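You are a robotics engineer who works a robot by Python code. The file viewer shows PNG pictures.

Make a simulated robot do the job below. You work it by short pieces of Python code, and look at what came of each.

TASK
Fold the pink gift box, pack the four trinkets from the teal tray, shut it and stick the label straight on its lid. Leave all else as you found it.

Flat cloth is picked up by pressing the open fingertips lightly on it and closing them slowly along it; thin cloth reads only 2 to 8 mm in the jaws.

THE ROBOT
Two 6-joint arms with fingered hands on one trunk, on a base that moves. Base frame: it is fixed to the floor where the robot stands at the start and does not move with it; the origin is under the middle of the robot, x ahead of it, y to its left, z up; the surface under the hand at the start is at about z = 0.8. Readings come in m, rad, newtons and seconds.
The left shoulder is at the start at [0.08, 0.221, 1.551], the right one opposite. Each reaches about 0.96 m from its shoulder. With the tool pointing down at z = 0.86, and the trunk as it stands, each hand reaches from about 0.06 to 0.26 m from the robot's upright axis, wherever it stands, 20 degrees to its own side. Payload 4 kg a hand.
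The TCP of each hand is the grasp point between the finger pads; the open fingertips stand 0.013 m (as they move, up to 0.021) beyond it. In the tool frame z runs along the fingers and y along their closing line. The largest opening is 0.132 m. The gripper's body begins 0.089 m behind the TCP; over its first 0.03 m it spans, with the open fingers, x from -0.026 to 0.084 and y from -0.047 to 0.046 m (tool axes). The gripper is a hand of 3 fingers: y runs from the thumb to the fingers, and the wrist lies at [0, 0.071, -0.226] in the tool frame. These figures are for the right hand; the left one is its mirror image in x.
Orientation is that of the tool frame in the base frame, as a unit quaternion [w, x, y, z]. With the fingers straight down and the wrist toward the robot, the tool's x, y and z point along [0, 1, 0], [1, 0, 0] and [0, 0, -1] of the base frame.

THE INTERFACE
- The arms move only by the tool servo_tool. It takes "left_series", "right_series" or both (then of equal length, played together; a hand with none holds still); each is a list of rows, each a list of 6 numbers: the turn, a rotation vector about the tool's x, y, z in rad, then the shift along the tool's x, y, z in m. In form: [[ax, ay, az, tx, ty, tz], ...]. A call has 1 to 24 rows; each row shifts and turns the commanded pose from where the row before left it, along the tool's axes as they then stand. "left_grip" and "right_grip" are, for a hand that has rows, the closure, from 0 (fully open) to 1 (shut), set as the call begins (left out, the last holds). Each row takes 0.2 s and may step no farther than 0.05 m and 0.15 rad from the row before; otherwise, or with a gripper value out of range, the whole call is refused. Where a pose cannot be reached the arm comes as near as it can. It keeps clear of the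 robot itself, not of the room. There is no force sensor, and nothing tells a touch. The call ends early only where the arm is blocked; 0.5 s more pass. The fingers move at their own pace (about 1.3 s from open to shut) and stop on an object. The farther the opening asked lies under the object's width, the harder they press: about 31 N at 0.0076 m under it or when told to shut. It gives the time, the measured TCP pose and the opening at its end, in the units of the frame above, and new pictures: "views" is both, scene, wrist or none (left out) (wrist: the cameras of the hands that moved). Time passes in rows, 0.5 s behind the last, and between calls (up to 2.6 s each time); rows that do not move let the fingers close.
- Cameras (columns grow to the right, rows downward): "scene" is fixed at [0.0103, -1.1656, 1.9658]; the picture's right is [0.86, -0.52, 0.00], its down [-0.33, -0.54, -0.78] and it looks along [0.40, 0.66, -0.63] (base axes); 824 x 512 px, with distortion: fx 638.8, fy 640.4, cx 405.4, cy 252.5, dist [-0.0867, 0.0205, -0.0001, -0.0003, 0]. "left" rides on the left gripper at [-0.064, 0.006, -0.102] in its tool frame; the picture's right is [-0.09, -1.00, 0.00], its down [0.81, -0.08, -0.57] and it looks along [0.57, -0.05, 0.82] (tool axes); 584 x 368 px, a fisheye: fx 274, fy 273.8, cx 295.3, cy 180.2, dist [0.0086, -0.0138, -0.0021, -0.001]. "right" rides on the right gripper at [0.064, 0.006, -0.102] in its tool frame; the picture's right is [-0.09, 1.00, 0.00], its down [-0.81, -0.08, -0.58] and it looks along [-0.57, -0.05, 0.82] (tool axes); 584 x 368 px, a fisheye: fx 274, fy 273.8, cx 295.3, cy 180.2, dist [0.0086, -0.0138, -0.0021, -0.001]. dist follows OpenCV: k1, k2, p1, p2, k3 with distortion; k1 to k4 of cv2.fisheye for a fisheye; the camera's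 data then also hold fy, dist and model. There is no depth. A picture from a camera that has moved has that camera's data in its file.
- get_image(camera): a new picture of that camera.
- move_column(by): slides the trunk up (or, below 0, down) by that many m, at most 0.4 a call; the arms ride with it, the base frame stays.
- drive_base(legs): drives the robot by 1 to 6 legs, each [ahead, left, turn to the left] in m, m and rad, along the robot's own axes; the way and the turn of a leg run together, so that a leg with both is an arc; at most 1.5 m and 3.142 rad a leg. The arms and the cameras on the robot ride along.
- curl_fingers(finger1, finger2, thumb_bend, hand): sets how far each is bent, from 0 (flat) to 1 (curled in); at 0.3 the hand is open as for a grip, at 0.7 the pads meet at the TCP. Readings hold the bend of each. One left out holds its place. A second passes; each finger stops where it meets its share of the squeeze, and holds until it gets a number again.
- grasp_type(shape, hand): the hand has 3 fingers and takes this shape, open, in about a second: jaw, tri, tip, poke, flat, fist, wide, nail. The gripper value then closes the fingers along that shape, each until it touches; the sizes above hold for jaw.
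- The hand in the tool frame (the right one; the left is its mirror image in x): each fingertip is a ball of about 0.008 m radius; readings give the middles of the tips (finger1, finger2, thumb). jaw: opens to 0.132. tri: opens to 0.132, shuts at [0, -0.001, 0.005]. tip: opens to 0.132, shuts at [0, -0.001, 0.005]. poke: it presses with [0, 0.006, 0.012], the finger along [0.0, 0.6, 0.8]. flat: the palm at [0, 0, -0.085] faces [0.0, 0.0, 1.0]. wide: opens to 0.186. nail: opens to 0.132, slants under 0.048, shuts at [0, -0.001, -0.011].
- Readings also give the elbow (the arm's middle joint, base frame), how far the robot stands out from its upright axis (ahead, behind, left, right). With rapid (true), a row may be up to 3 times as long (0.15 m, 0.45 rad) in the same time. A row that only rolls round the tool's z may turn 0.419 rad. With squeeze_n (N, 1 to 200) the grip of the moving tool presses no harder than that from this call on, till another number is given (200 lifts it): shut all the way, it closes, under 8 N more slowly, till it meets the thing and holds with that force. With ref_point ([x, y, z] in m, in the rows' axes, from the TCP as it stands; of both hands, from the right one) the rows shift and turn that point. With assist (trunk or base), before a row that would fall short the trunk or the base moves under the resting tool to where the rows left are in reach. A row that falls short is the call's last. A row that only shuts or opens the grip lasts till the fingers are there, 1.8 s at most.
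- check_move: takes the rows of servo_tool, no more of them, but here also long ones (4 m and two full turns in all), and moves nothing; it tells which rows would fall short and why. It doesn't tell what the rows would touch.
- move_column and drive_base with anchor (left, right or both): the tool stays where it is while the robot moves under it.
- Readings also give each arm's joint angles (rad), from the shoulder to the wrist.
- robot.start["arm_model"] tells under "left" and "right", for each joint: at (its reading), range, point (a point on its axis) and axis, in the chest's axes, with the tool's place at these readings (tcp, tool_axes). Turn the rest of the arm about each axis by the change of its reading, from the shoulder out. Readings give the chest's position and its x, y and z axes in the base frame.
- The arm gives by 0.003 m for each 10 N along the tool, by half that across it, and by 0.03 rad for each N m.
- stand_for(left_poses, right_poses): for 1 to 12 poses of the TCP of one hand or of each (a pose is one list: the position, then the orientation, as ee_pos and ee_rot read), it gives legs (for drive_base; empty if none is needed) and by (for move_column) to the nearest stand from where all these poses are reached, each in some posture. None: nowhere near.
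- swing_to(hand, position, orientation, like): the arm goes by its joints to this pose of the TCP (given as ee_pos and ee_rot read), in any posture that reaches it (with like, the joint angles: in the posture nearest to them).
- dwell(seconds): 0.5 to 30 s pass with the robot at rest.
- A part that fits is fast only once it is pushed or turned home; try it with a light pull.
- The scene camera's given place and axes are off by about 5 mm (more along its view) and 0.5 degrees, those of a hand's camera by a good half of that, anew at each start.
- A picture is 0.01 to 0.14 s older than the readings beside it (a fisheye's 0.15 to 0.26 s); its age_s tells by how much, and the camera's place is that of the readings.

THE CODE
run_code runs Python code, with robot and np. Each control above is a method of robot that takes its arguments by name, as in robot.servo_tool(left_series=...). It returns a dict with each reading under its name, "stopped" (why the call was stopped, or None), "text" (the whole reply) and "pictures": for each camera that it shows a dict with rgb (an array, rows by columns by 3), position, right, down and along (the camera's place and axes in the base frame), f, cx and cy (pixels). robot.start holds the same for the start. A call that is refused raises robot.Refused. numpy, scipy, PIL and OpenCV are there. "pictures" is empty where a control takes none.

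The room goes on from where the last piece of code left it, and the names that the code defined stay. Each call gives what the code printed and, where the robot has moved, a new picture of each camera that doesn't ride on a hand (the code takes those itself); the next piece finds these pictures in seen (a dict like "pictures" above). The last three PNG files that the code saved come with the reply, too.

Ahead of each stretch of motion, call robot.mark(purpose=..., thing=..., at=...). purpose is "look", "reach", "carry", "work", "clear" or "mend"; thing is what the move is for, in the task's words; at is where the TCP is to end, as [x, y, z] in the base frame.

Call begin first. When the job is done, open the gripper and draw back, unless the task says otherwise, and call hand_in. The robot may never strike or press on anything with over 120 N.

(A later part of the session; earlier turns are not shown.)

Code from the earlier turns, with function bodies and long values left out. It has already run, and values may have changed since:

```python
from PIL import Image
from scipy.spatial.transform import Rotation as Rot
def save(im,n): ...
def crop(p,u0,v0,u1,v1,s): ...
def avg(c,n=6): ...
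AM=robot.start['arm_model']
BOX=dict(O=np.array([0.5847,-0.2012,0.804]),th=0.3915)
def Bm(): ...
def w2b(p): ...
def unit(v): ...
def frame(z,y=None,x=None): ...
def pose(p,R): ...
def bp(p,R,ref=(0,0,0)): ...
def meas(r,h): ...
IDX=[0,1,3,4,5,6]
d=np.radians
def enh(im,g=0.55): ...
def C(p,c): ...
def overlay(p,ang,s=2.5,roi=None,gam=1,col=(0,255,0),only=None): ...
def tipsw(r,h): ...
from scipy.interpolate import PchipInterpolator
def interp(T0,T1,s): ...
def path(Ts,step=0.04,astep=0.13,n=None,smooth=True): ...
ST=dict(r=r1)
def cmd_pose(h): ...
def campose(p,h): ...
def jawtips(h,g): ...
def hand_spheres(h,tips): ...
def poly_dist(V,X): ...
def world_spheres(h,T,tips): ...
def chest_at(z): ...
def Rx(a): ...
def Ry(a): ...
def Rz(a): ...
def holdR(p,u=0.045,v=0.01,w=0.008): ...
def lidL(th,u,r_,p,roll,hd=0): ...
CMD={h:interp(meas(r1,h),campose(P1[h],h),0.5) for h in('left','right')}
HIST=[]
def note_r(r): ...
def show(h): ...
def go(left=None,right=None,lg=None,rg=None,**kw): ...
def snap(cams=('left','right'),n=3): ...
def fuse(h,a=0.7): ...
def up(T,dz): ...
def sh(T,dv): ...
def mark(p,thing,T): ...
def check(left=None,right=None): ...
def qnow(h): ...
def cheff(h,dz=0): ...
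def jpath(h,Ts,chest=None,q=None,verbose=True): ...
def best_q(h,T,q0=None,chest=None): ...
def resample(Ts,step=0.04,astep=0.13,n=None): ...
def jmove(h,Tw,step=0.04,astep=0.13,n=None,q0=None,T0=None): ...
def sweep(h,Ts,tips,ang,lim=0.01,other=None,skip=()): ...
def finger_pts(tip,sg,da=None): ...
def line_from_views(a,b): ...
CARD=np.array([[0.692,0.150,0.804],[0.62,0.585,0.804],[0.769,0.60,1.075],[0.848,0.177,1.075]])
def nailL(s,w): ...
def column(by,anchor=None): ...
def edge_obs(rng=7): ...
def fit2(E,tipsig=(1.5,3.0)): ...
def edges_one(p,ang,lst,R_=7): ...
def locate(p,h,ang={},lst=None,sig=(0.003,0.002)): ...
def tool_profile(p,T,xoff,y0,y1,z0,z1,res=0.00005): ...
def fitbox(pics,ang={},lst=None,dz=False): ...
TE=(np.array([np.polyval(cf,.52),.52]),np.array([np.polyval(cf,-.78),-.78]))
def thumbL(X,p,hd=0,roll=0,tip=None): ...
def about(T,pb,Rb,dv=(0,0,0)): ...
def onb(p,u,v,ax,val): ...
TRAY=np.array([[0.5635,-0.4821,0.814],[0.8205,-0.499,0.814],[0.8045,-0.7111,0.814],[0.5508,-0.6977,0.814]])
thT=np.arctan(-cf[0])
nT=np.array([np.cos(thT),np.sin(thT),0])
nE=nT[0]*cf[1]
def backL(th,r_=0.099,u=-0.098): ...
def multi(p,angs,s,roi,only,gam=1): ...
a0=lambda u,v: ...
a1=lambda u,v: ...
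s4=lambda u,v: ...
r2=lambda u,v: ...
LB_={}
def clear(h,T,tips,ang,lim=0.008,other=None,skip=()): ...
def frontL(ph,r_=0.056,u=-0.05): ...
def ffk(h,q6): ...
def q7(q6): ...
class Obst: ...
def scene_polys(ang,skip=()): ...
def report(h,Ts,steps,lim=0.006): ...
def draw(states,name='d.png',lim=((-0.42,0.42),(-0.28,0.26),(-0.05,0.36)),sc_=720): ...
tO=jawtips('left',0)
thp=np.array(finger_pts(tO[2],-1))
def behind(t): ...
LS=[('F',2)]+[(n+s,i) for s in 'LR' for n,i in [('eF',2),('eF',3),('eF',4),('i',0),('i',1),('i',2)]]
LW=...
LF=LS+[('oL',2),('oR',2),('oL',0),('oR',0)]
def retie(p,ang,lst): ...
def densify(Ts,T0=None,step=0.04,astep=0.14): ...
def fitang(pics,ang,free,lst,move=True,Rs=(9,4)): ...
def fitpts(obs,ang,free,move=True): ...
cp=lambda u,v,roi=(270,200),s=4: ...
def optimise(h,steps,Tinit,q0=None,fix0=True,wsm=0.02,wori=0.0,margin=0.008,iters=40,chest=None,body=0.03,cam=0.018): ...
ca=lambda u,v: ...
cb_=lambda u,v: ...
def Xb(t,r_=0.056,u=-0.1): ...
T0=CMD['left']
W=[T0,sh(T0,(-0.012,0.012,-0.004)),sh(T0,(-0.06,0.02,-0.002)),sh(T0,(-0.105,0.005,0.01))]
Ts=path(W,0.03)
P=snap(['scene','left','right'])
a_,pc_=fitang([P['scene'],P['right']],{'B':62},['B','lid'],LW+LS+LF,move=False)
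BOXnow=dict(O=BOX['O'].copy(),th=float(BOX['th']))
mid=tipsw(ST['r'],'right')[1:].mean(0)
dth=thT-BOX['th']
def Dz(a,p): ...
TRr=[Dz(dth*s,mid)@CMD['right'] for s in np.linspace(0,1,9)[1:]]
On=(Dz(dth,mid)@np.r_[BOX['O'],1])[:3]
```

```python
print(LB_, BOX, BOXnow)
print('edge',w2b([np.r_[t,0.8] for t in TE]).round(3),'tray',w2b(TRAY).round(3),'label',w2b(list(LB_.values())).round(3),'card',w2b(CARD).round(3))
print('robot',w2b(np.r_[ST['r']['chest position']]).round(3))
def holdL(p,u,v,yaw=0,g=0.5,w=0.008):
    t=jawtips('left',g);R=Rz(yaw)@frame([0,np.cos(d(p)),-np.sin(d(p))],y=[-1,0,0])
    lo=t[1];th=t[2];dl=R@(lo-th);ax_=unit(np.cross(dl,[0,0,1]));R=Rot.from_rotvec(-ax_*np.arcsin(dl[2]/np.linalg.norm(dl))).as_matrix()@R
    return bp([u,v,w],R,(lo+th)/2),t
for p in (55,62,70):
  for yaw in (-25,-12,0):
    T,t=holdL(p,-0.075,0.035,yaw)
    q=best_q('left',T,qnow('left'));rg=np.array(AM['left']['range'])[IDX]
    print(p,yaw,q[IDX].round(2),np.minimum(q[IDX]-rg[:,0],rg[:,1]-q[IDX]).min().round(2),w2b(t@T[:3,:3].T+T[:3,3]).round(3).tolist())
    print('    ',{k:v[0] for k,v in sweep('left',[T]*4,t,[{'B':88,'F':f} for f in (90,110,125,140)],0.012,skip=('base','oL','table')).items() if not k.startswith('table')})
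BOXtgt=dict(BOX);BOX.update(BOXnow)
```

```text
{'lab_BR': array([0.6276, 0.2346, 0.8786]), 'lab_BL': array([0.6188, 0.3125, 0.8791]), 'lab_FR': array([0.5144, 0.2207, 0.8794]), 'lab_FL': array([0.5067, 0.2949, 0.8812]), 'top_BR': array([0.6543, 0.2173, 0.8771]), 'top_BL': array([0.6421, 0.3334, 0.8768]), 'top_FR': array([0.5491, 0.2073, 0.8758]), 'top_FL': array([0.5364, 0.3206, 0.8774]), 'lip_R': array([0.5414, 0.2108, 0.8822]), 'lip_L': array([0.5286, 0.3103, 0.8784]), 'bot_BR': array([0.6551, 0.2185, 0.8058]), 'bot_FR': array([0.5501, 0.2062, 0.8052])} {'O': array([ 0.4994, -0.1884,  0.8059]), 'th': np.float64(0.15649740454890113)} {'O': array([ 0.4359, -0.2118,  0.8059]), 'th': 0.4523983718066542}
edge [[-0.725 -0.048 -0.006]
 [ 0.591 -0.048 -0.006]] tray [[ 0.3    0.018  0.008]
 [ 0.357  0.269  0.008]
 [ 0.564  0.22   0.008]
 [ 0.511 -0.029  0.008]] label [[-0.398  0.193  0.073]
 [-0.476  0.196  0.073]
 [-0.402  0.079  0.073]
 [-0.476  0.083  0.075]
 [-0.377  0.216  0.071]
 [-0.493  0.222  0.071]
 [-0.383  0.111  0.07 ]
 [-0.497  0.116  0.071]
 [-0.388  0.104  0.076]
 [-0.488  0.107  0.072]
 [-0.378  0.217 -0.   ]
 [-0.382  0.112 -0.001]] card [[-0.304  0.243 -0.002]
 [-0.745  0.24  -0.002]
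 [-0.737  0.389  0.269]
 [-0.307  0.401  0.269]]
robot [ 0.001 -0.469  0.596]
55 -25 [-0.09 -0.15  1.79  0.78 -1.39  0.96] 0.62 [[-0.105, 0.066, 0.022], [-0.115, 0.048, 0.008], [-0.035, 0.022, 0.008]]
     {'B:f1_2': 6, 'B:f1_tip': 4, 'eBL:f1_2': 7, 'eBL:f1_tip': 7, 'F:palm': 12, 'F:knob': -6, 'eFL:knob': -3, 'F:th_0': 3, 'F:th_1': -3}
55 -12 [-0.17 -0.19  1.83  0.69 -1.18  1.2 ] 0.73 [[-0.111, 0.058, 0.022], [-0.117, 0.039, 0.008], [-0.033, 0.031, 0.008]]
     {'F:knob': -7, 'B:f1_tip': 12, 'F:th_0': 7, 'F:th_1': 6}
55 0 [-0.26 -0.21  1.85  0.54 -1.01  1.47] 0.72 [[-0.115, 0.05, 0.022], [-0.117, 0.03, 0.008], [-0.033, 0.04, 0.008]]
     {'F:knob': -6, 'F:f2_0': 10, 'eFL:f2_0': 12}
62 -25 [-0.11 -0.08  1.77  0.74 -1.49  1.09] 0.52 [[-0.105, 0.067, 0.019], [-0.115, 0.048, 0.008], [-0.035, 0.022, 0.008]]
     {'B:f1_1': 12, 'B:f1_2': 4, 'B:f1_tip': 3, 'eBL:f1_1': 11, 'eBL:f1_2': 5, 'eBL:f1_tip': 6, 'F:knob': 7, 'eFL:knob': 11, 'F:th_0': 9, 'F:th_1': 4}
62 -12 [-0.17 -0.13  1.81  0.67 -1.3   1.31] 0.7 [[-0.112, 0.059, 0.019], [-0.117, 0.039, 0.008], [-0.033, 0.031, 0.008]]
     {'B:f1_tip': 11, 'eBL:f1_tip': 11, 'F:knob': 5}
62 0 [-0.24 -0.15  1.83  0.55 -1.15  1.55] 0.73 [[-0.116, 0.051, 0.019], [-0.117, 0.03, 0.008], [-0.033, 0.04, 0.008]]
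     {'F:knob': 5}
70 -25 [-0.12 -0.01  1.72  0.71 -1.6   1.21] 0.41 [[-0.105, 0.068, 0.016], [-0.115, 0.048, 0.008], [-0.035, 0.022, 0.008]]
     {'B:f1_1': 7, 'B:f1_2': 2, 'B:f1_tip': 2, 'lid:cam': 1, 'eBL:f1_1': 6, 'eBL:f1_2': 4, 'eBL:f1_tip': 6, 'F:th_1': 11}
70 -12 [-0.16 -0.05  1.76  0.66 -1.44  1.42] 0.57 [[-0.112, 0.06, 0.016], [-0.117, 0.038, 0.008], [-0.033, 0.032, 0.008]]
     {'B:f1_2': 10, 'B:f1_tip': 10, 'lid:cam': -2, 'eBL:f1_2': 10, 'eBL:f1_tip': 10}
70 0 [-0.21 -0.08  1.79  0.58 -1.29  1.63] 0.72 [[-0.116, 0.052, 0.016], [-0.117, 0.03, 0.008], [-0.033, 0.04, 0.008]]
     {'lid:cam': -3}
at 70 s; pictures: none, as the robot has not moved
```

```python
def withbox(B_):
    class W:
        def __enter__(s): s.o=dict(BOX);BOX.update(B_)
        def __exit__(s,*a): BOX.update(s.o)
    return W()
with withbox(BOXtgt):
    TH,tH=holdL(64,-0.075,0.036,-5)
    Tpre=sh(TH,(-0.02,-0.035,0.07))
    Tmid=bp([-0.22,-0.02,0.17],frame([0.75,0.45,-0.45],y=[0,-0.3,1]))
    for Wp in ([Tpre],):
        TLm=jmove('left',Wp,astep=0.145)
        Q,_,_=jpath('left',TLm)
        print(np.array([w2b(T[:3,3]) for T in TLm[::3]]).round(3))
def boxat(s):
    return dict(O=(Dz(dth*s,mid)@np.r_[BOXnow['O'],1])[:3],th=BOXnow['th']+dth*s)
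for i,T in enumerate(TLm):
    o={}
    for s in (0,0.5,1):
        with withbox(boxat(s)): o[s]=clear('left',T,jawtips('left',min(0.5,i*0.15)),{'B':72},0.015)
    if any(o.values()): print(i,o)
check(left=TLm)
```

```text
25 bad [] margin 0.07 maxstep 0.19 end [-0.16 -0.2   2.09  0.6  -1.43  1.55] elbow [-0.22 -0.42  0.22]
[[-0.24  -0.058  0.114]
 [-0.2   -0.017  0.124]
 [-0.163  0.025  0.121]
 [-0.135  0.062  0.108]
 [-0.119  0.087  0.091]
 [-0.113  0.094  0.077]
 [-0.113  0.082  0.071]
 [-0.109  0.05   0.074]
 [-0.095  0.004  0.085]]
1 {0: {'eBL:th_tip': 13}, 0.5: {}, 1: {}}
4 {0: {'wL:f2_2': 1, 'wL:f2_tip': -2, 'wL:th_tip': 12}, 0.5: {}, 1: {}}
5 {0: {'wL:f1_1': 14, 'wL:f1_2': 2, 'wL:f1_tip': 4, 'wL:f2_1': 13, 'wL:f2_2': 2, 'wL:f2_tip': 2, 'wL:th_tip': 13}, 0.5: {}, 1: {}}
6 {0: {'wL:f1_1': -4, 'wL:f1_2': -7, 'wL:f1_tip': -6}, 0.5: {'eBL:th_1': 11, 'eBL:th_2': 13}, 1: {}}
7 {0: {'wL:f1_1': 7, 'wL:f1_2': 7, 'wL:f1_tip': 8}, 0.5: {'eBL:th_0': 13, 'eBL:th_1': 8, 'eBL:th_2': 8, 'eBL:th_tip': 9, 'wL:f2_1': 6, 'wL:f2_2': 3, 'wL:f2_tip': 3, 'wL:th_2': 14, 'wL:th_tip': 11}, 1: {}}
8 {0: {}, 0.5: {'B:th_2': 9, 'B:th_tip': 5, 'lid:th_tip': 11, 'eBL:th_0': 10, 'eBL:th_1': 4, 'eBL:th_2': 1, 'eBL:th_tip': 1, 'wL:f1_1': 14, 'wL:f1_2': 11, 'wL:f1_tip': 11, 'wL:f2_1': -10, 'wL:f2_2': -8, 'wL:f2_tip': -3, 'wL:th_2': 5, 'wL:th_tip': 2}, 1: {}}
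9 {0: {}, 0.5: {'B:th_2': -2, 'B:th_tip': -7, 'lid:f1_2': 11, 'lid:f1_tip': 5, 'lid:th_2': 5, 'lid:th_tip': 0, 'eBL:th_0': 10, 'eBL:th_1': 1, 'eBL:th_2': -6, 'eBL:th_tip': -6, 'wL:f1_0': 13, 'wL:f1_1': 0, 'wL:f1_2': -5, 'wL:f1_tip': -5, 'wL:f2_0': 8, 'wL:f2_1': -2, 'wL:f2_2': 6, 'wL:f2_tip': 12, 'wL:th_2': 0, 'wL:th_tip': -4}, 1: {}}
10 {0: {}, 0.5: {'B:th_1': 12, 'B:th_2': -7, 'B:th_tip': -3, 'lid:f1_2': 6, 'lid:f1_tip': 5, 'lid:th_2': -2, 'lid:th_tip': -2, 'eBL:th_0': 11, 'eBL:th_1': -1, 'eBL:th_2': -8, 'eBL:th_tip': 2, 'wL:f1_0': 0, 'wL:f1_1': -10, 'wL:f1_2': -3, 'wL:f1_tip': 4, 'wL:f2_0': 4, 'wL:f2_1': 6, 'wL:th_1': 14, 'wL:th_2': -1, 'wL:th_tip': -1}, 1: {'wL:f2_2': 10, 'wL:f2_tip': 8}}
11 {0: {'wL:palm': 7, 'wL:cam': 4}, 0.5: {'B:th_1': 4, 'B:th_2': -9, 'B:th_tip': 2, 'lid:f1_2': 15, 'lid:th_1': 15, 'lid:th_2': 1, 'lid:th_tip': 4, 'eBL:th_0': 12, 'eBL:th_1': -3, 'eBL:th_2': -9, 'eBL:th_tip': 11, 'wL:f1_0': -9, 'wL:f1_1': -6, 'wL:f1_2': 9, 'wL:f2_0': 5, 'wL:f2_1': 14, 'wL:th_1': 11, 'wL:th_2': 3, 'wL:th_tip': 7}, 1: {'wL:f1_tip': 14, 'wL:f2_1': 9, 'wL:f2_2': -2, 'wL:f2_tip': -4}}
12 {0: {'wL:th_0': 13, 'wL:palm': -3, 'wL:cuff': 13, 'wL:cam': 2}, 0.5: {'B:th_1': -3, 'B:th_2': -7, 'B:th_tip': 7, 'lid:th_1': 9, 'lid:th_2': 3, 'lid:th_tip': 8, 'eBL:th_0': 14, 'eBL:th_1': -3, 'eBL:th_2': -5, 'wL:f1_0': -8, 'wL:f1_1': 2, 'wL:f2_0': 4, 'wL:th_1': 9, 'wL:th_2': 5, 'wL:th_tip': 15, 'wL:palm': 11}, 1: {'lid:f1_2': 13, 'lid:f1_tip': 8, 'wL:f1_2': 4, 'wL:f1_tip': 2, 'wL:f2_1': 1, 'wL:f2_2': -9, 'wL:f2_tip': -2}}
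13 {0: {'B:th_0': 15, 'B:th_1': 15, 'eBL:th_0': 14, 'eBL:th_1': 15, 'wL:th_0': 5, 'wL:th_1': 15, 'wL:palm': -14, 'wL:cuff': 0, 'wL:cam': 1}, 0.5: {'B:th_1': -3, 'B:th_2': -8, 'B:th_tip': 10, 'lid:th_1': 6, 'lid:th_2': 5, 'lid:th_tip': 12, 'eBL:th_1': -2, 'eBL:th_2': 1, 'wL:f1_0': -11, 'wL:f1_1': 9, 'wL:f2_0': -1, 'wL:th_1': 8, 'wL:th_2': 8, 'wL:palm': 5}, 1: {'lid:f1_2': 7, 'lid:f1_tip': 3, 'wL:f1_1': 8, 'wL:f1_2': -6, 'wL:f1_tip': -8, 'wL:f2_1': -5, 'wL:f2_2': -9, 'wL:f2_tip': 6}}
14 {0: {'B:th_0': 9, 'B:th_1': 10, 'lid:th_0': 9, 'lid:th_1': 10, 'lid:cam': 8, 'eBL:th_0': 10, 'eBL:th_1': 12, 'wL:th_0': -1, 'wL:th_1': 10, 'wL:palm': -27, 'wL:cuff': -11, 'wL:cam': 1}, 0.5: {'B:th_1': -2, 'B:th_2': -7, 'B:th_tip': 12, 'lid:th_1': 6, 'lid:th_2': 5, 'lid:th_tip': 15, 'eBL:th_1': 4, 'eBL:th_2': 8, 'wL:f1_0': -8, 'wL:f1_1': 13, 'wL:f2_0': -5, 'wL:th_1': 8, 'wL:th_2': 10, 'wL:palm': 4}, 1: {'lid:f1_2': 8, 'lid:f1_tip': 6, 'wL:f1_1': 2, 'wL:f1_2': -8, 'wL:f1_tip': 0, 'wL:f2_1': -8, 'wL:f2_2': -5, 'wL:f2_tip': 10}}
15 {0: {'B:th_0': 6, 'B:th_1': 6, 'lid:th_0': 2, 'lid:th_1': 6, 'lid:palm': 14, 'lid:cam': 1, 'eBL:th_0': 9, 'eBL:th_1': 13, 'wL:th_0': -7, 'wL:th_1': 8, 'wL:palm': -37, 'wL:cuff': -20, 'wL:cam': 1}, 0.5: {'B:th_1': 0, 'B:th_2': -7, 'B:th_tip': 12, 'lid:th_1': 7, 'lid:th_2': 5, 'eBL:th_1': 10, 'eBL:th_2': 14, 'wL:f1_0': -8, 'wL:f2_0': -9, 'wL:th_1': 11, 'wL:th_2': 14, 'wL:palm': 5}, 1: {'lid:f1_2': 11, 'lid:f1_tip': 11, 'wL:f1_1': -1, 'wL:f1_2': -8, 'wL:f1_tip': 4, 'wL:f2_1': -8, 'wL:f2_2': -5, 'wL:f2_tip': 11}}
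16 {0: {'B:th_0': 4, 'B:th_1': 2, 'lid:th_0': -7, 'lid:th_1': 0, 'lid:palm': 5, 'lid:cam': -1, 'eBL:th_0': 12, 'wL:th_0': -11, 'wL:th_1': 10, 'wL:palm': -29, 'wL:cuff': -19, 'wL:cam': 0, 'wL:knob': 10}, 0.5: {'B:th_1': 3, 'B:th_2': -9, 'B:th_tip': 10, 'lid:th_1': 8, 'lid:th_2': 5, 'wL:f1_0': -9, 'wL:f2_0': -8, 'wL:palm': 10}, 1: {'lid:f1_2': 14, 'lid:f1_tip': 14, 'wL:f1_1': -2, 'wL:f1_2': -7, 'wL:f1_tip': 6, 'wL:f2_1': -3, 'wL:f2_2': -4, 'wL:f2_tip': 10}}
17 {0: {'B:th_0': 5, 'B:th_1': -1, 'lid:th_0': -11, 'lid:th_1': -6, 'lid:palm': -1, 'lid:cam': -3, 'wL:th_0': -5, 'wL:th_1': 15, 'wL:palm': -26, 'wL:cuff': -10, 'wL:cam': 3, 'wL:knob': -4}, 0.5: {'B:th_1': 7, 'B:th_2': -7, 'B:th_tip': 7, 'lid:th_1': 11, 'lid:th_2': 5, 'lid:th_tip': 13, 'wL:f1_0': -10, 'wL:f1_1': 12, 'wL:f2_0': -10}, 1: {'eBL:f2_2': 14, 'eBL:f2_tip': 13, 'wL:f1_1': 0, 'wL:f1_2': -9, 'wL:f1_tip': 4, 'wL:f2_1': 4, 'wL:f2_2': 0, 'wL:f2_tip': 6}}
18 {0: {'B:th_0': 10, 'B:th_1': 0, 'lid:th_0': -5, 'lid:th_1': -8, 'lid:palm': -2, 'lid:cam': -4, 'tuck:cam': 12, 'wL:f1_0': 9, 'wL:f2_0': 11, 'wL:th_0': 5, 'wL:palm': -28, 'wL:cuff': 0, 'wL:cam': 6, 'wL:knob': -13}, 0.5: {'B:th_1': 13, 'B:th_2': -6, 'B:th_tip': 1, 'lid:th_1': 15, 'lid:th_2': 5, 'lid:th_tip': 11, 'wL:f1_0': -6, 'wL:f1_1': 7, 'wL:f2_0': -7, 'wL:f2_1': 7}, 1: {'eBL:f2_2': 6, 'eBL:f2_tip': 4, 'wL:f1_1': 6, 'wL:f1_2': -8, 'wL:f1_tip': -1, 'wL:f2_1': 13, 'wL:f2_2': 4, 'wL:f2_tip': 7}}
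19 {0: {'B:th_1': 0, 'B:th_2': 10, 'lid:f1_0': 11, 'lid:th_0': 3, 'lid:th_1': -7, 'lid:th_2': 10, 'lid:palm': -2, 'lid:cam': -4, 'tuck:cam': 9, 'wL:f1_0': 1, 'wL:f2_0': -1, 'wL:palm': -19, 'wL:cuff': 10, 'wL:cam': 12, 'wL:knob': 2}, 0.5: {'B:th_2': -5, 'B:th_tip': -5, 'lid:th_2': 6, 'lid:th_tip': 8, 'wL:f1_0': -9, 'wL:f1_1': -1, 'wL:f2_0': -5, 'wL:f2_1': -5}, 1: {'eBL:f1_tip': 14, 'eBL:f2_2': 6, 'eBL:f2_tip': 1, 'wL:f1_1': 14, 'wL:f1_2': -4, 'wL:f1_tip': -7, 'wL:f2_2': 13, 'wL:f2_tip': 13}}
20 {0: {'B:th_1': -1, 'B:th_2': 3, 'lid:f1_0': 5, 'lid:th_0': 12, 'lid:th_1': -8, 'lid:th_2': 1, 'lid:palm': 2, 'lid:cam': -3, 'tuck:cam': 6, 'wL:f1_0': -9, 'wL:f2_0': -9, 'wL:palm': -8}, 0.5: {'B:th_2': 3, 'B:th_tip': -2, 'lid:th_2': 9, 'lid:th_tip': 9, 'wL:f1_0': 1, 'wL:f1_1': -9, 'wL:f1_2': 14, 'wL:f2_0': 8, 'wL:f2_1': -9, 'wL:f2_2': 8}, 1: {'eBL:f1_tip': 13, 'eBL:f2_tip': 13, 'wL:f1_2': 7, 'wL:f1_tip': 5}}
21 {0: {'B:th_1': 3, 'B:th_2': -1, 'lid:f1_0': 5, 'lid:th_1': -4, 'lid:th_2': -9, 'lid:palm': 9, 'lid:cam': -1, 'tuck:cam': 5, 'wL:f1_0': -9, 'wL:f2_0': -7, 'wL:palm': 4}, 0.5: {'B:th_2': 13, 'B:th_tip': 8, 'lid:th_tip': 14, 'eBL:f2_2': 10, 'eBL:f2_tip': 11, 'wL:f1_0': 14, 'wL:f1_1': -8, 'wL:f1_2': 1, 'wL:f2_1': -4, 'wL:f2_2': -4, 'wL:f2_tip': 10}, 1: {}}
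22 {0: {'B:th_1': 13, 'B:th_2': -4, 'B:th_tip': 4, 'lid:f1_0': 8, 'lid:th_1': 7, 'lid:th_2': -8, 'lid:th_tip': 4, 'lid:cam': 3, 'tuck:cam': 7, 'wL:f1_0': -11, 'wL:f1_1': 12, 'wL:f2_0': -11, 'wL:f2_1': 1}, 0.5: {'eBL:f2_2': 3, 'eBL:f2_tip': -2, 'wL:f1_1': 2, 'wL:f1_2': -8, 'wL:f1_tip': 1, 'wL:f2_1': 15, 'wL:f2_2': 4, 'wL:f2_tip': 5}, 1: {}}
23 {0: {'B:th_2': -1, 'B:th_tip': -6, 'lid:f1_0': 12, 'lid:th_2': -2, 'lid:th_tip': -6, 'lid:cam': 9, 'tuck:cam': 11, 'wL:f1_0': -6, 'wL:f1_1': -5, 'wL:f2_0': 7, 'wL:f2_1': -8, 'wL:f2_2': 4}, 0.5: {'B:f1_tip': 15, 'eBL:f1_tip': 11, 'wL:f1_2': 4, 'wL:f1_tip': 1}, 1: {}}
24 {0: {'B:f2_2': 10, 'B:f2_tip': 6, 'B:th_2': 13, 'B:th_tip': 9, 'lid:f1_1': 12, 'lid:f1_2': 10, 'lid:f1_tip': 13, 'lid:f2_2': 11, 'lid:f2_tip': 10, 'lid:th_2': 12, 'lid:th_tip': 9, 'eBL:f2_2': 8, 'eBL:f2_tip': 5, 'wL:f1_0': 12, 'wL:f1_1': -9, 'wL:f1_2': -3, 'wL:f1_tip': 12, 'wL:f2_1': 4, 'wL:f2_2': -8, 'wL:f2_tip': -4}, 0.5: {}, 1: {}}
every row is in reach
left fingertips at the last pose, as now bent (base frame): [[0.519, -0.012, 0.896], [0.498, -0.009, 0.884], [0.501, -0.158, 0.873]]
at 70 s; pictures: scene
```

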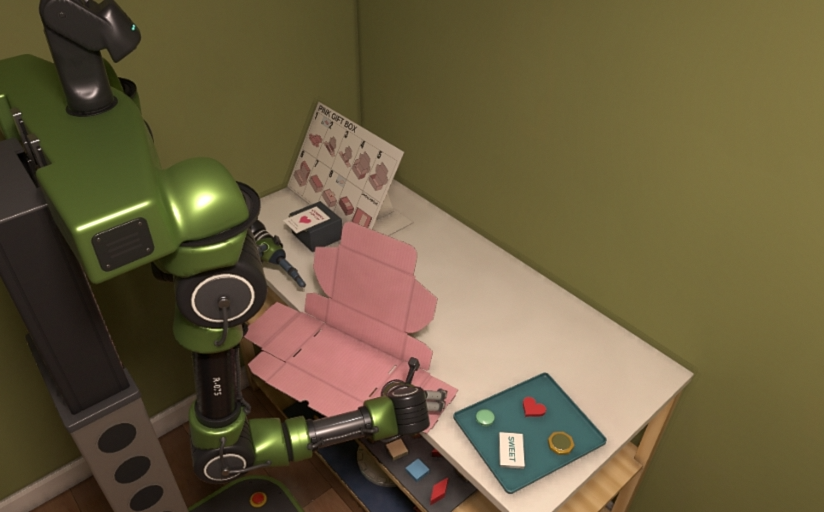

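```python
def brief(o):
    b={}
    for k,v in o.items():
        p=k.split(':')[0];vv=v[0] if isinstance(v,tuple) else v
        if p not in b or vv<b[p][0]: b[p]=(vv,k.split(':')[1],v[1] if isinstance(v,tuple) else None)
    return ' '.join('%s:%s=%d@%s'%(p,v[1],v[0],v[2]) for p,v in b.items()) or 'clear'
def pin(T,w=3,wR=0.6):
    return dict(goals=[(np.zeros(3),w2b(T[:3,3]),w)],R=Bm().T@T[:3,:3],wR=wR)
def transit(h,Tg,tips,ang,via=None,other=None,n=10,margin=0.025,q0=None,T0=None,wsm=0.02,tips0=None,skip=(),**kw):
    T0=CMD[h] if T0 is None else T0
    Ti=jmove(h,(via or [])+[Tg],n=n,q0=q0)
    st=[dict(tips=tips if tips0 is None else tips0+(tips-tips0)*min(1,(i+1)/3),ang=ang,other=other,omargin=margin,skip=skip,tabletip=min(margin,0.015)) for i in range(n)]
    for s,f in((st[0],.5),(st[-2],.6)): s['touch']={('',''):margin*f}
    st[-1].update(pin(Tg));st[-1]['touch']={('',''):-1};st[-1]['tabletip']=-1;st[-1]['omargin']=-1
    Ts,Q=optimise(h,st,Ti,q0=q0,wsm=wsm,margin=margin,**kw);Ts[-1]=Tg
    q=(qnow(h) if q0 is None else q0)[IDX];Qa=np.vstack([q,Q]);f=PchipInterpolator(np.arange(n+1),Qa);ch=cheff(h)
    Tf=[ch@ffk(h,f(s))[0] for s in np.linspace(0,n,12*n+1)]
    E0=np.linalg.inv(Tf[0])@T0;E1=np.linalg.inv(Tf[-1])@Tg
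    Tf=[T@interp(E0,E1,i/(len(Tf)-1)) if False else T@interp(E0,np.eye(4),min(1,i/24))@interp(np.eye(4),E1,max(0,1-(len(Tf)-1-i)/24)) for i,T in enumerate(Tf)]
    out=resample(Tf,0.045,0.145)
    print(len(out),'rows',brief(sweep(h,out,tips,ang,margin*0.8,other,skip)))
    return out
with withbox(BOXtgt):
    Tv=bp([-0.2,-0.04,0.13],frame([0.6,0.75,-0.3],y=[-0.6,0.6,0.4]))
    TLm=transit('left',Tpre,tH,{'B':72},via=[Tv],tips0=tO,margin=0.03)
    print(np.array([w2b(T[:3,3]) for T in TLm[::3]]).round(3))
    jpath('left',TLm)
for s in (0,0.5,1):
    with withbox(boxat(s)): print(s,brief(sweep('left',TLm[:9],[jawtips('left',min(0.5,i*0.15)) for i in range(9)],{'B':72},0.02)))
check(left=TLm)
```

```text
Traceback (most recent call last):
  File "code77", line 25, in <module>
    TLm=transit('left',Tpre,tH,{'B':72},via=[Tv],tips0=tO,margin=0.03)
  File "code77", line 11, in transit
    Ti=jmove(h,(via or [])+[Tg],n=n,q0=q0)
  File "code20", line 25, in jmove
    for T in Tw: Q.append(best_q(h,T,Q[-1]))
                          ~~~~~~^^^^^^^^^^^
  File "code20", line 15, in best_q
    return min(s,key=lambda o:np.abs(o[0]-q0).sum())[0]
           ~~~^^^^^^^^^^^^^^^^^^^^^^^^^^^^^^^^^^^^^^
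ValueError: min() iterable argument is empty
at 70 s; pictures: none, as the robot has not moved
```

```python
def transit(h,Tg,tips,ang,bump=(0,0,0.03),via=None,other=None,n=10,margin=0.025,q0=None,T0=None,wsm=0.02,tips0=None,skip=(),qg=None,**kw):
    T0=CMD[h] if T0 is None else T0
    Ti=jmove(h,(via or [])+[Tg],n=n,q0=q0)
    Ti=[sh(T,np.array(bump)*np.sin(np.pi*(i+1)/n)) for i,T in enumerate(Ti)]
    st=[dict(tips=tips if tips0 is None else tips0+(tips-tips0)*min(1,(i+1)/3),ang=ang,other=other,omargin=margin,skip=skip,tabletip=min(margin,0.015)) for i in range(n)]
    for s,f in((st[0],.5),(st[-2],.6)): s['touch']={('',''):margin*f}
    st[-1].update(pin(Tg));st[-1]['touch']={('',''):-1};st[-1]['tabletip']=-1;st[-1]['omargin']=-1
    Ts,Q=optimise(h,st,Ti,q0=q0,wsm=wsm,margin=margin,**kw);Ts[-1]=Tg
    q=(qnow(h) if q0 is None else q0)[IDX];Qa=np.vstack([q,Q]);f=PchipInterpolator(np.arange(n+1),Qa);ch=cheff(h)
    Tf=[ch@ffk(h,f(s))[0] for s in np.linspace(0,n,12*n+1)]
    E0=np.linalg.inv(Tf[0])@T0;E1=np.linalg.inv(Tf[-1])@Tg
    Tf=[T@interp(E0,np.eye(4),min(1,i/24))@interp(np.eye(4),E1,max(0,1-(len(Tf)-1-i)/24)) for i,T in enumerate(Tf)]
    out=resample(Tf,0.045,0.145)
    print(len(out),'rows',brief(sweep(h,out,tips,ang,margin*0.8,other,skip)))
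    return out
with withbox(BOXtgt):
    TLm=transit('left',Tpre,tH,{'B':72},bump=(-0.04,-0.12,0.04),tips0=tO,margin=0.03)
    print(np.array([w2b(T[:3,3]) for T in TLm[::3]]).round(3))
    jpath('left',TLm)
for s in (0,0.5,1):
    with withbox(boxat(s)): print(s,brief(sweep('left',TLm[:9],[jawtips('left',min(0.5,i*0.15)) for i in range(9)],{'B':72},0.02)))
check(left=TLm)
```

```text
cost 0.00006 goal err 0.0000 q end [-0.16 -0.2   2.09  0.6  -1.43  1.55] margin 0.18 max turn 0.38
26 rows clear
[[-0.237 -0.055  0.108]
 [-0.189 -0.015  0.111]
 [-0.146  0.011  0.109]
 [-0.11   0.025  0.099]
 [-0.085  0.028  0.081]
 [-0.077  0.025  0.063]
 [-0.084  0.024  0.054]
 [-0.096  0.021  0.06 ]
 [-0.098  0.01   0.077]]
left n 26 bad [] margin 0.11 maxstep 0.18 end [-0.16 -0.2   2.09  0.6  -1.43  1.55] elbow [-0.22 -0.42  0.22]
0 eBL:th_0=-3@8 wL:f1_1=-10@8 B:th_2=1@8 lid:f1_2=-9@8
0.5 eBL:th_1=17@4 lid:f2_tip=18@8 wL:f2_2=15@8
1 clear
every row is in reach
left fingertips at the last pose, as now bent (base frame): [[0.522, -0.018, 0.889], [0.502, -0.013, 0.877], [0.485, -0.16, 0.862]]
at 70 s; pictures: scene
```

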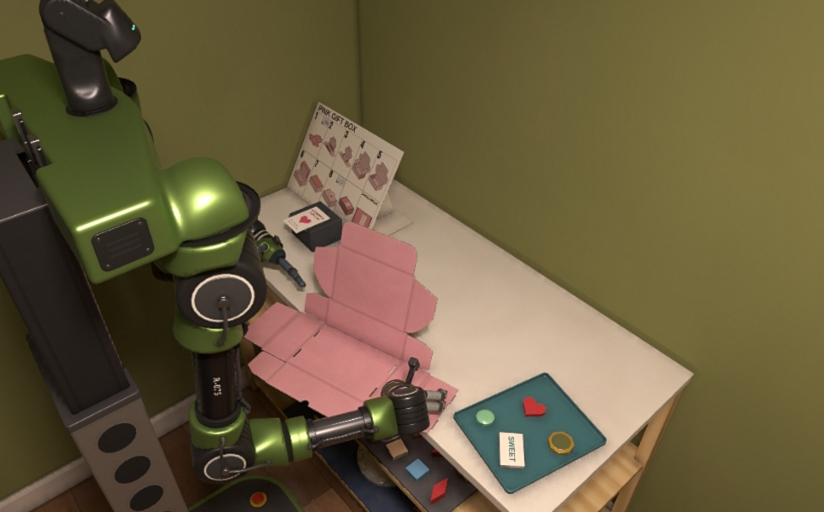

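```python
for s in np.linspace(0,1,11):
    with withbox(boxat(s)): print(round(s,1),brief(clear('left',CMD['left'],tO,{'B':72},0.025)),end=' | ')
TRr=[sh(Dz(dth*s,mid)@CMD['right'],(0,0,0.004*min(1,s*4))) for s in (0.04,0.12,0.24,0.38,0.52,0.66,0.79,0.9,0.97,1.0)]
mark('mend','pink gift box: turn the blank back onto the table',TRr[-1])
r=go(right=TRr)
P=snap(['scene','left','right'])
Image.fromarray(P['scene']['rgb']).resize((1648,1024),Image.LANCZOS).save('s.png')
save(np.hstack([P['left']['rgb'],P['right']['rgb']]),'l.png')
```

```text
0.0 eBL:th_tip=23@None | 0.1 eBL:th_tip=21@None | 0.2 clear | 0.3 clear | 0.4 clear | 0.5 clear | 0.6 clear | 0.7 clear | 0.8 clear | 0.9 clear | 1.0 clear | right t 72.3 tcp [0.2276 0.0082 0.015 ] err mm [-3.7 -2.   6.8] deg [0.7 0.5 0.6] gap 0.0371 q [ 0.2  -0.36  1.88  0.84 -1.13  0.67] 
   tips tool [[12.2, 26.6, 5.6], [-12.8, 26.7, 6.0], [-0.1, -27.4, 4.1]] box [[254.8, 14.4, 25.2], [254.6, -2.5, 6.8], [202.6, 17.1, 7.0]]
at 72 s; pictures: scene, s.png, l.png
```

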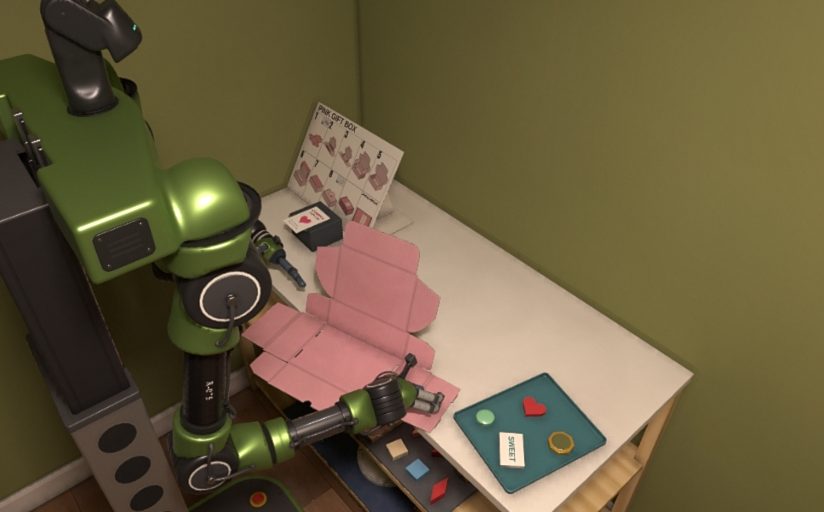

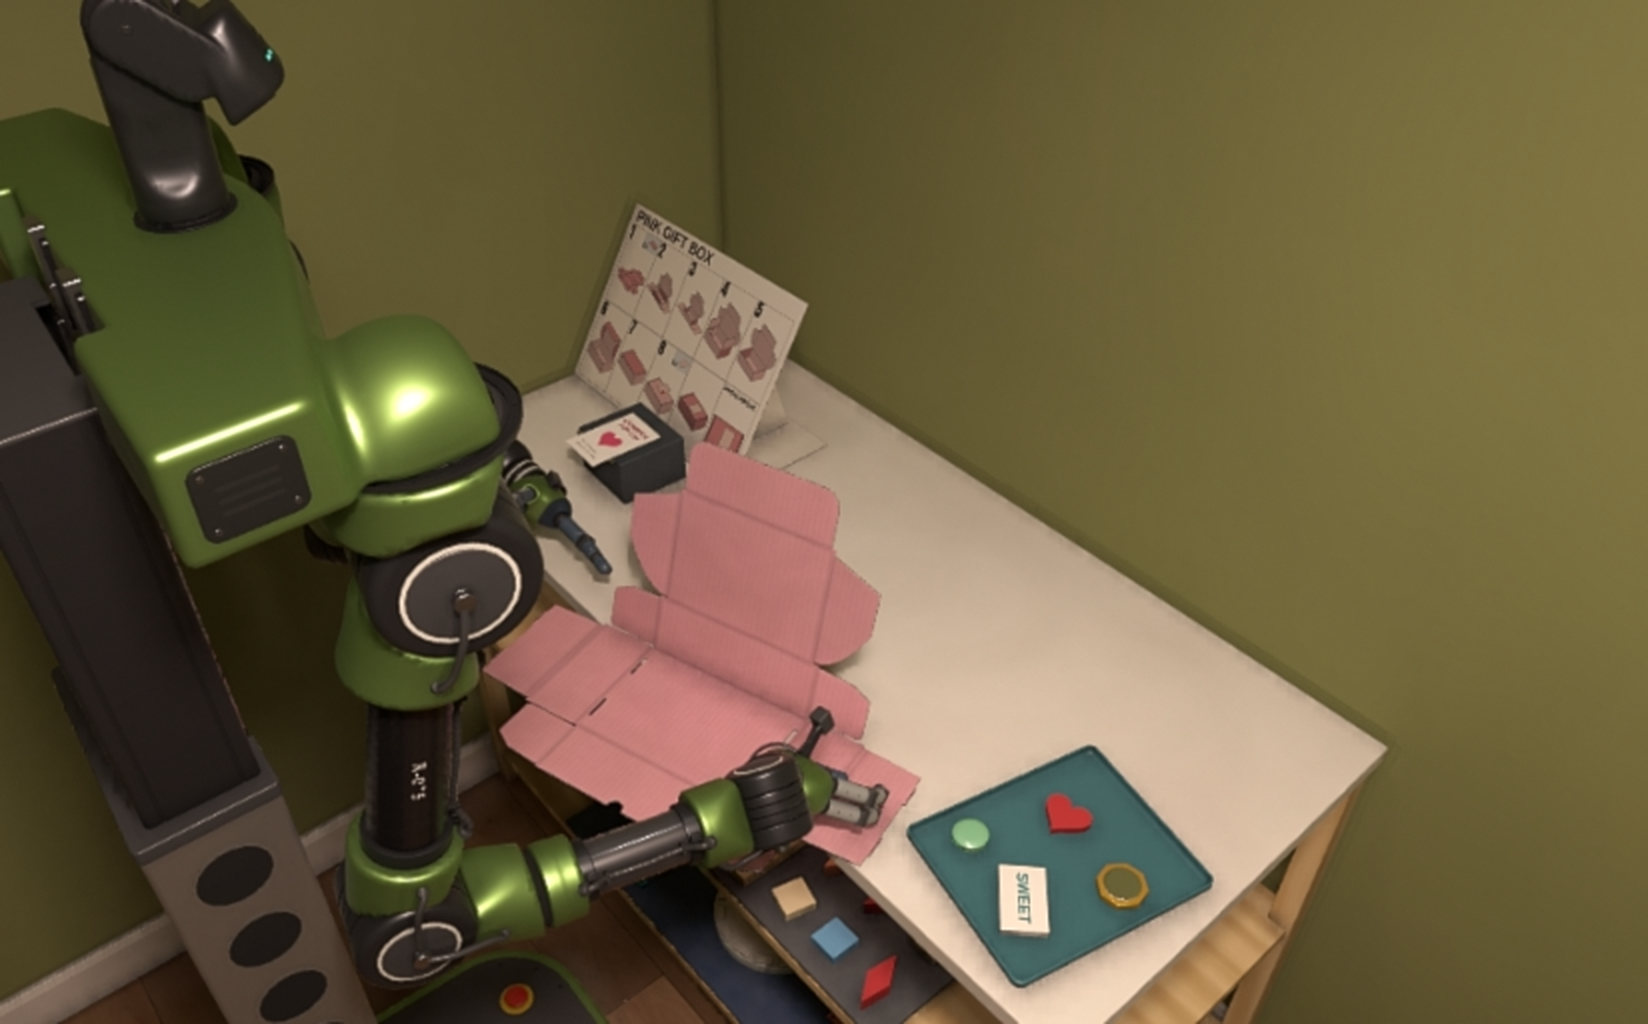

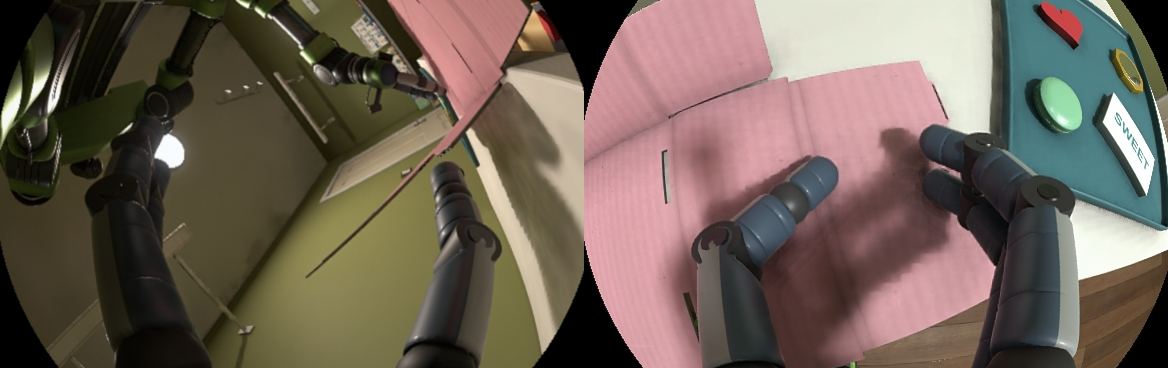

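```python
a_,pc_=fitang([P['scene'],P['right']],{'B':73},['B','oL','iL','F'],LW+LF,move=True)
save(np.hstack([overlay(P['scene'],a_,3,(230,200,480,440)),overlay(P['right'],a_,720/368)]),'o.png')
pl_=avg('left',6)
save(enh(crop(P['left'],384,0,584,200,5),0.7),'l.png')
Pp=HIST[-2] if isinstance(HIST[-2],dict) else None
print(type(HIST[-2]), HIST[-2].keys() if Pp else '')
```

```text
box [ 0.4393 -0.2159  0.8059] 26.34 {'B': 71.8, 'oL': -0.5, 'iL': 1.3, 'F': 1.3} [214, 35]
<class 'tuple'>
at 72 s; pictures: o.png, l.png
```

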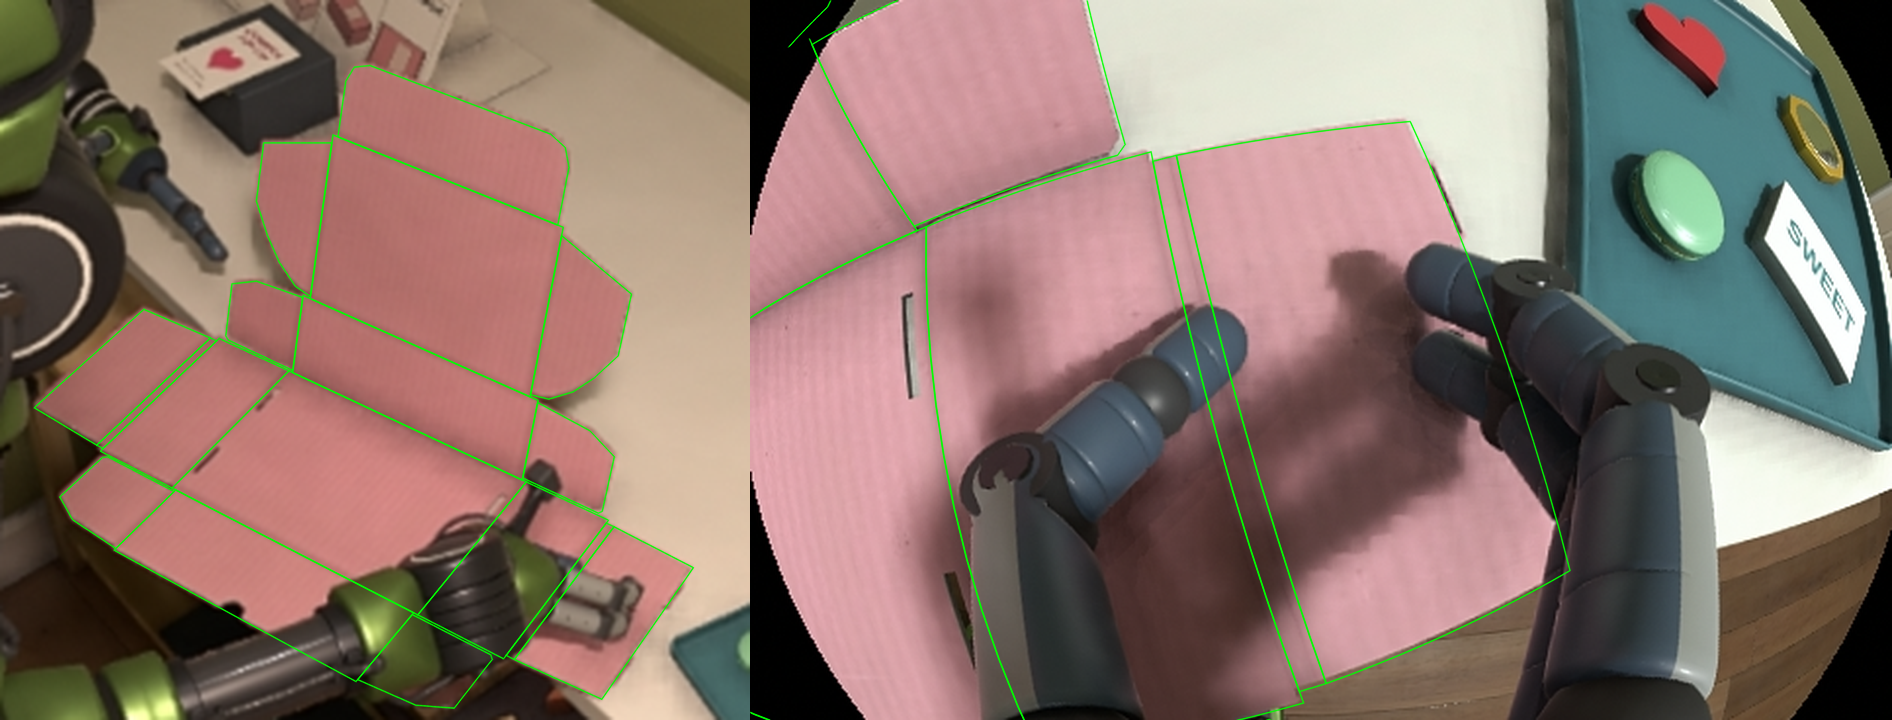

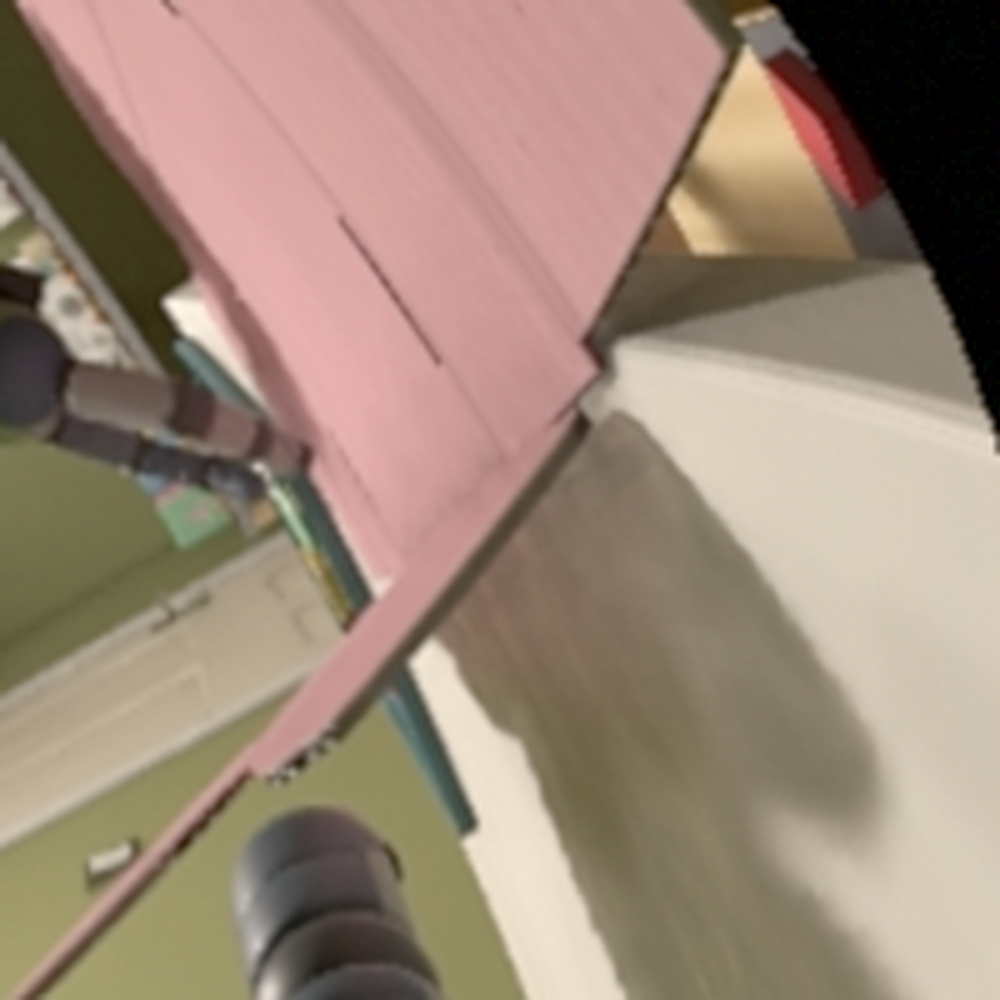

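```python
a_,pc_=fitang([P['scene'],P['right'],P['left']],{'B':72},['B'],LW+LF,move=True)
ANG={'B':72.5}
BOXnow=dict(O=BOX['O'].copy(),th=float(BOX['th']))
mid=tipsw(ST['r'],'right')[1:].mean(0);dth=thT-BOX['th']
BOXtgt=boxat(1)
with withbox(BOXtgt): print(BOXtgt,'edge',w2b([np.r_[t,0.8] for t in TE]).round(3))
print(thp)
def pushfn(T):
    Pw=thp@T[:3,:3].T+T[:3,3];dn=unit(Pw[3]-Pw[1])
    return np.r_[(Pw[3,1]-Pw[1,1])*0.5,max(0,dn[2]+0.6)*0.05]
st=[dict(tips=tO,ang=ANG,goals=[(tO[2],np.array([-0.222,-0.0725-0.009,-0.009]),2)],fn=pushfn,touch={('th','iL'):-0.002,('th','oL'):0.003})]
Ts,Q=optimise('left',st,[bp([-0.222,-0.082,-0.009],frame([0.9,0,-0.4],y=[0,0,1]),tO[2])],fix0=True,wsm=0.003,margin=0.012)
Tp=Ts[0];print((Bm().T@Tp[:3,:3]).round(2),w2b(thp@Tp[:3,:3].T+Tp[:3,3]).round(3),brief(clear('left',Tp,tO,ANG,0.02)))
TLp=[Dz(dth*s,mid)@Tp for s in np.linspace(0,1,8)]
jpath('left',TLp,q=q7(Q[0]))
for s in (0.5,1):
    with withbox(boxat(s)): print(brief(clear('left',Dz(dth*s,mid)@Tp,tO,ANG,0.02)))
draw([(ANG,[('left',Tp,tO),('right',meas(ST['r'],'right'),jawtips('right',.72))])],lim=((-0.5,0.35),(-0.3,0.26),(-0.05,0.36)))
```

```text
box [ 0.4388 -0.2162  0.8059] 26.49 {'B': 71.9} [208, 36, 74]
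{'O': array([ 0.5032, -0.1942,  0.8059]), 'th': np.float64(0.15649740454890115)} edge [[-0.731 -0.051 -0.006]
 [ 0.585 -0.051 -0.006]]
[[ 0.     -0.031  -0.094 ]
 [ 0.     -0.0557 -0.0517]
 [ 0.     -0.0678 -0.021 ]
 [ 0.     -0.075   0.004 ]]
cost 0.00000 goal err 0.0000 q end [ 0.79 -0.54  2.05  0.49 -1.83 -1.85] margin 0.18 max turn 0.00
[[-0.1   0.3   0.95]
 [ 0.99  0.16  0.05]
 [-0.14  0.94 -0.31]] [[-0.302 -0.08   0.063]
 [-0.269 -0.081  0.026]
 [-0.244 -0.082  0.005]
 [-0.222 -0.081 -0.009]] sL:th_tip=17@None iL:th_2=0@None
left n 8 bad [] margin 0.07 maxstep 0.07 end [ 0.54 -0.06  1.68  0.49 -1.94 -1.84] elbow [-0.32 -0.22  0.22]
sL:th_tip=17@None iL:th_2=0@None
sL:th_tip=17@None iL:th_2=0@None
at 72 s; pictures: d.png
```

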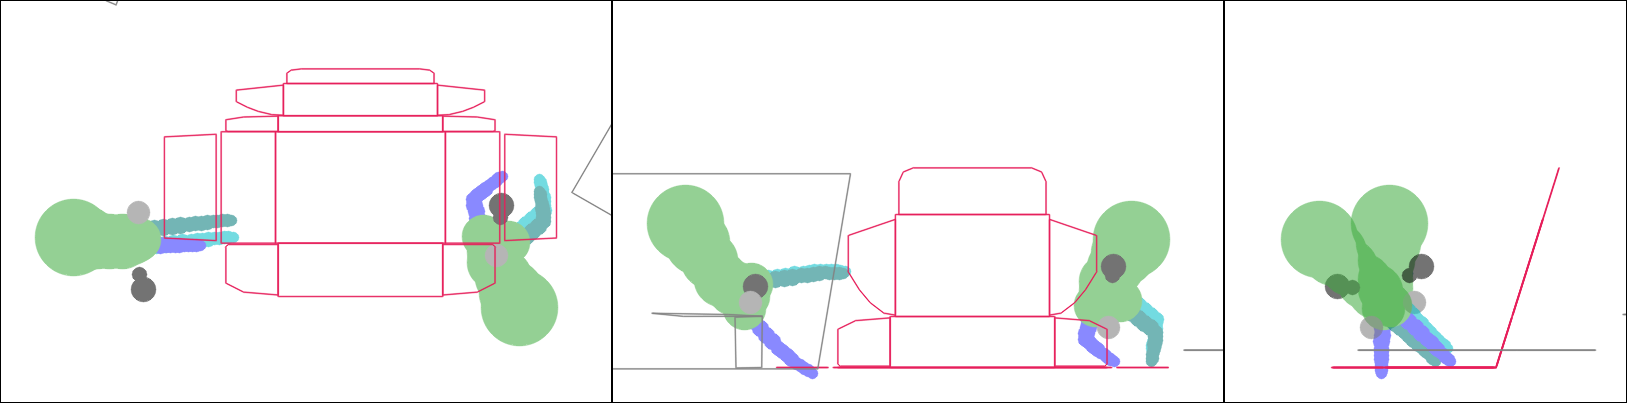

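```python
Tp0=sh(Tp,(0,-0.016,0.002))
TLa=transit('left',Tp0,tO,ANG,bump=(-0.02,-0.03,0.03),n=7,margin=0.02)
TLp=[Dz(dth*s,mid)@Tp for s in (0,0.1,0.24,0.4,0.56,0.71,0.85,0.95,1.0)]
TLs=TLa+TLp
jpath('left',TLs);check(left=TLs)
print(np.array([w2b(T[:3,:3]@tO[2]+T[:3,3]) for T in TLs]).round(3))
```

```text
cost 0.00003 goal err 0.0000 q end [ 0.84 -0.58  2.08  0.48 -1.84 -1.89] margin 0.17 max turn 0.32
10 rows eBL:th_tip=7@1 oL:th_tip=9@7 sL:th_tip=3@8 iL:th_tip=-3@8
left n 19 bad [] margin 0.07 maxstep 0.16 end [ 0.54 -0.06  1.68  0.49 -1.94 -1.84] elbow [-0.32 -0.22  0.22]
left hand would fall short: row 7, 8, 9, 10 (row 7: the arm would meet the robot's body; short by 0.007 m and 0.087 rad; another posture of the arm reaches the last pose; with assist the robot looks for a place from which the rows are in reach)
left fingertips at the last pose, as now bent (base frame): [[0.406, -0.03, 0.938], [0.429, -0.024, 0.935], [0.387, 0.014, 0.797]]
[[-0.207  0.108  0.039]
 [-0.195  0.073  0.029]
 [-0.185  0.038  0.029]
 [-0.181  0.015  0.032]
 [-0.182 -0.003  0.034]
 [-0.186 -0.019  0.031]
 [-0.192 -0.036  0.025]
 [-0.2   -0.054  0.016]
 [-0.21  -0.075  0.004]
 [-0.222 -0.097 -0.007]
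 [-0.222 -0.081 -0.009]
 [-0.224 -0.068 -0.009]
 [-0.227 -0.049 -0.009]
 [-0.229 -0.027 -0.009]
 [-0.23  -0.004 -0.009]
 [-0.23   0.016 -0.009]
 [-0.229  0.036 -0.009]
 [-0.228  0.05  -0.009]
 [-0.227  0.057 -0.009]]
at 72 s; pictures: scene
```

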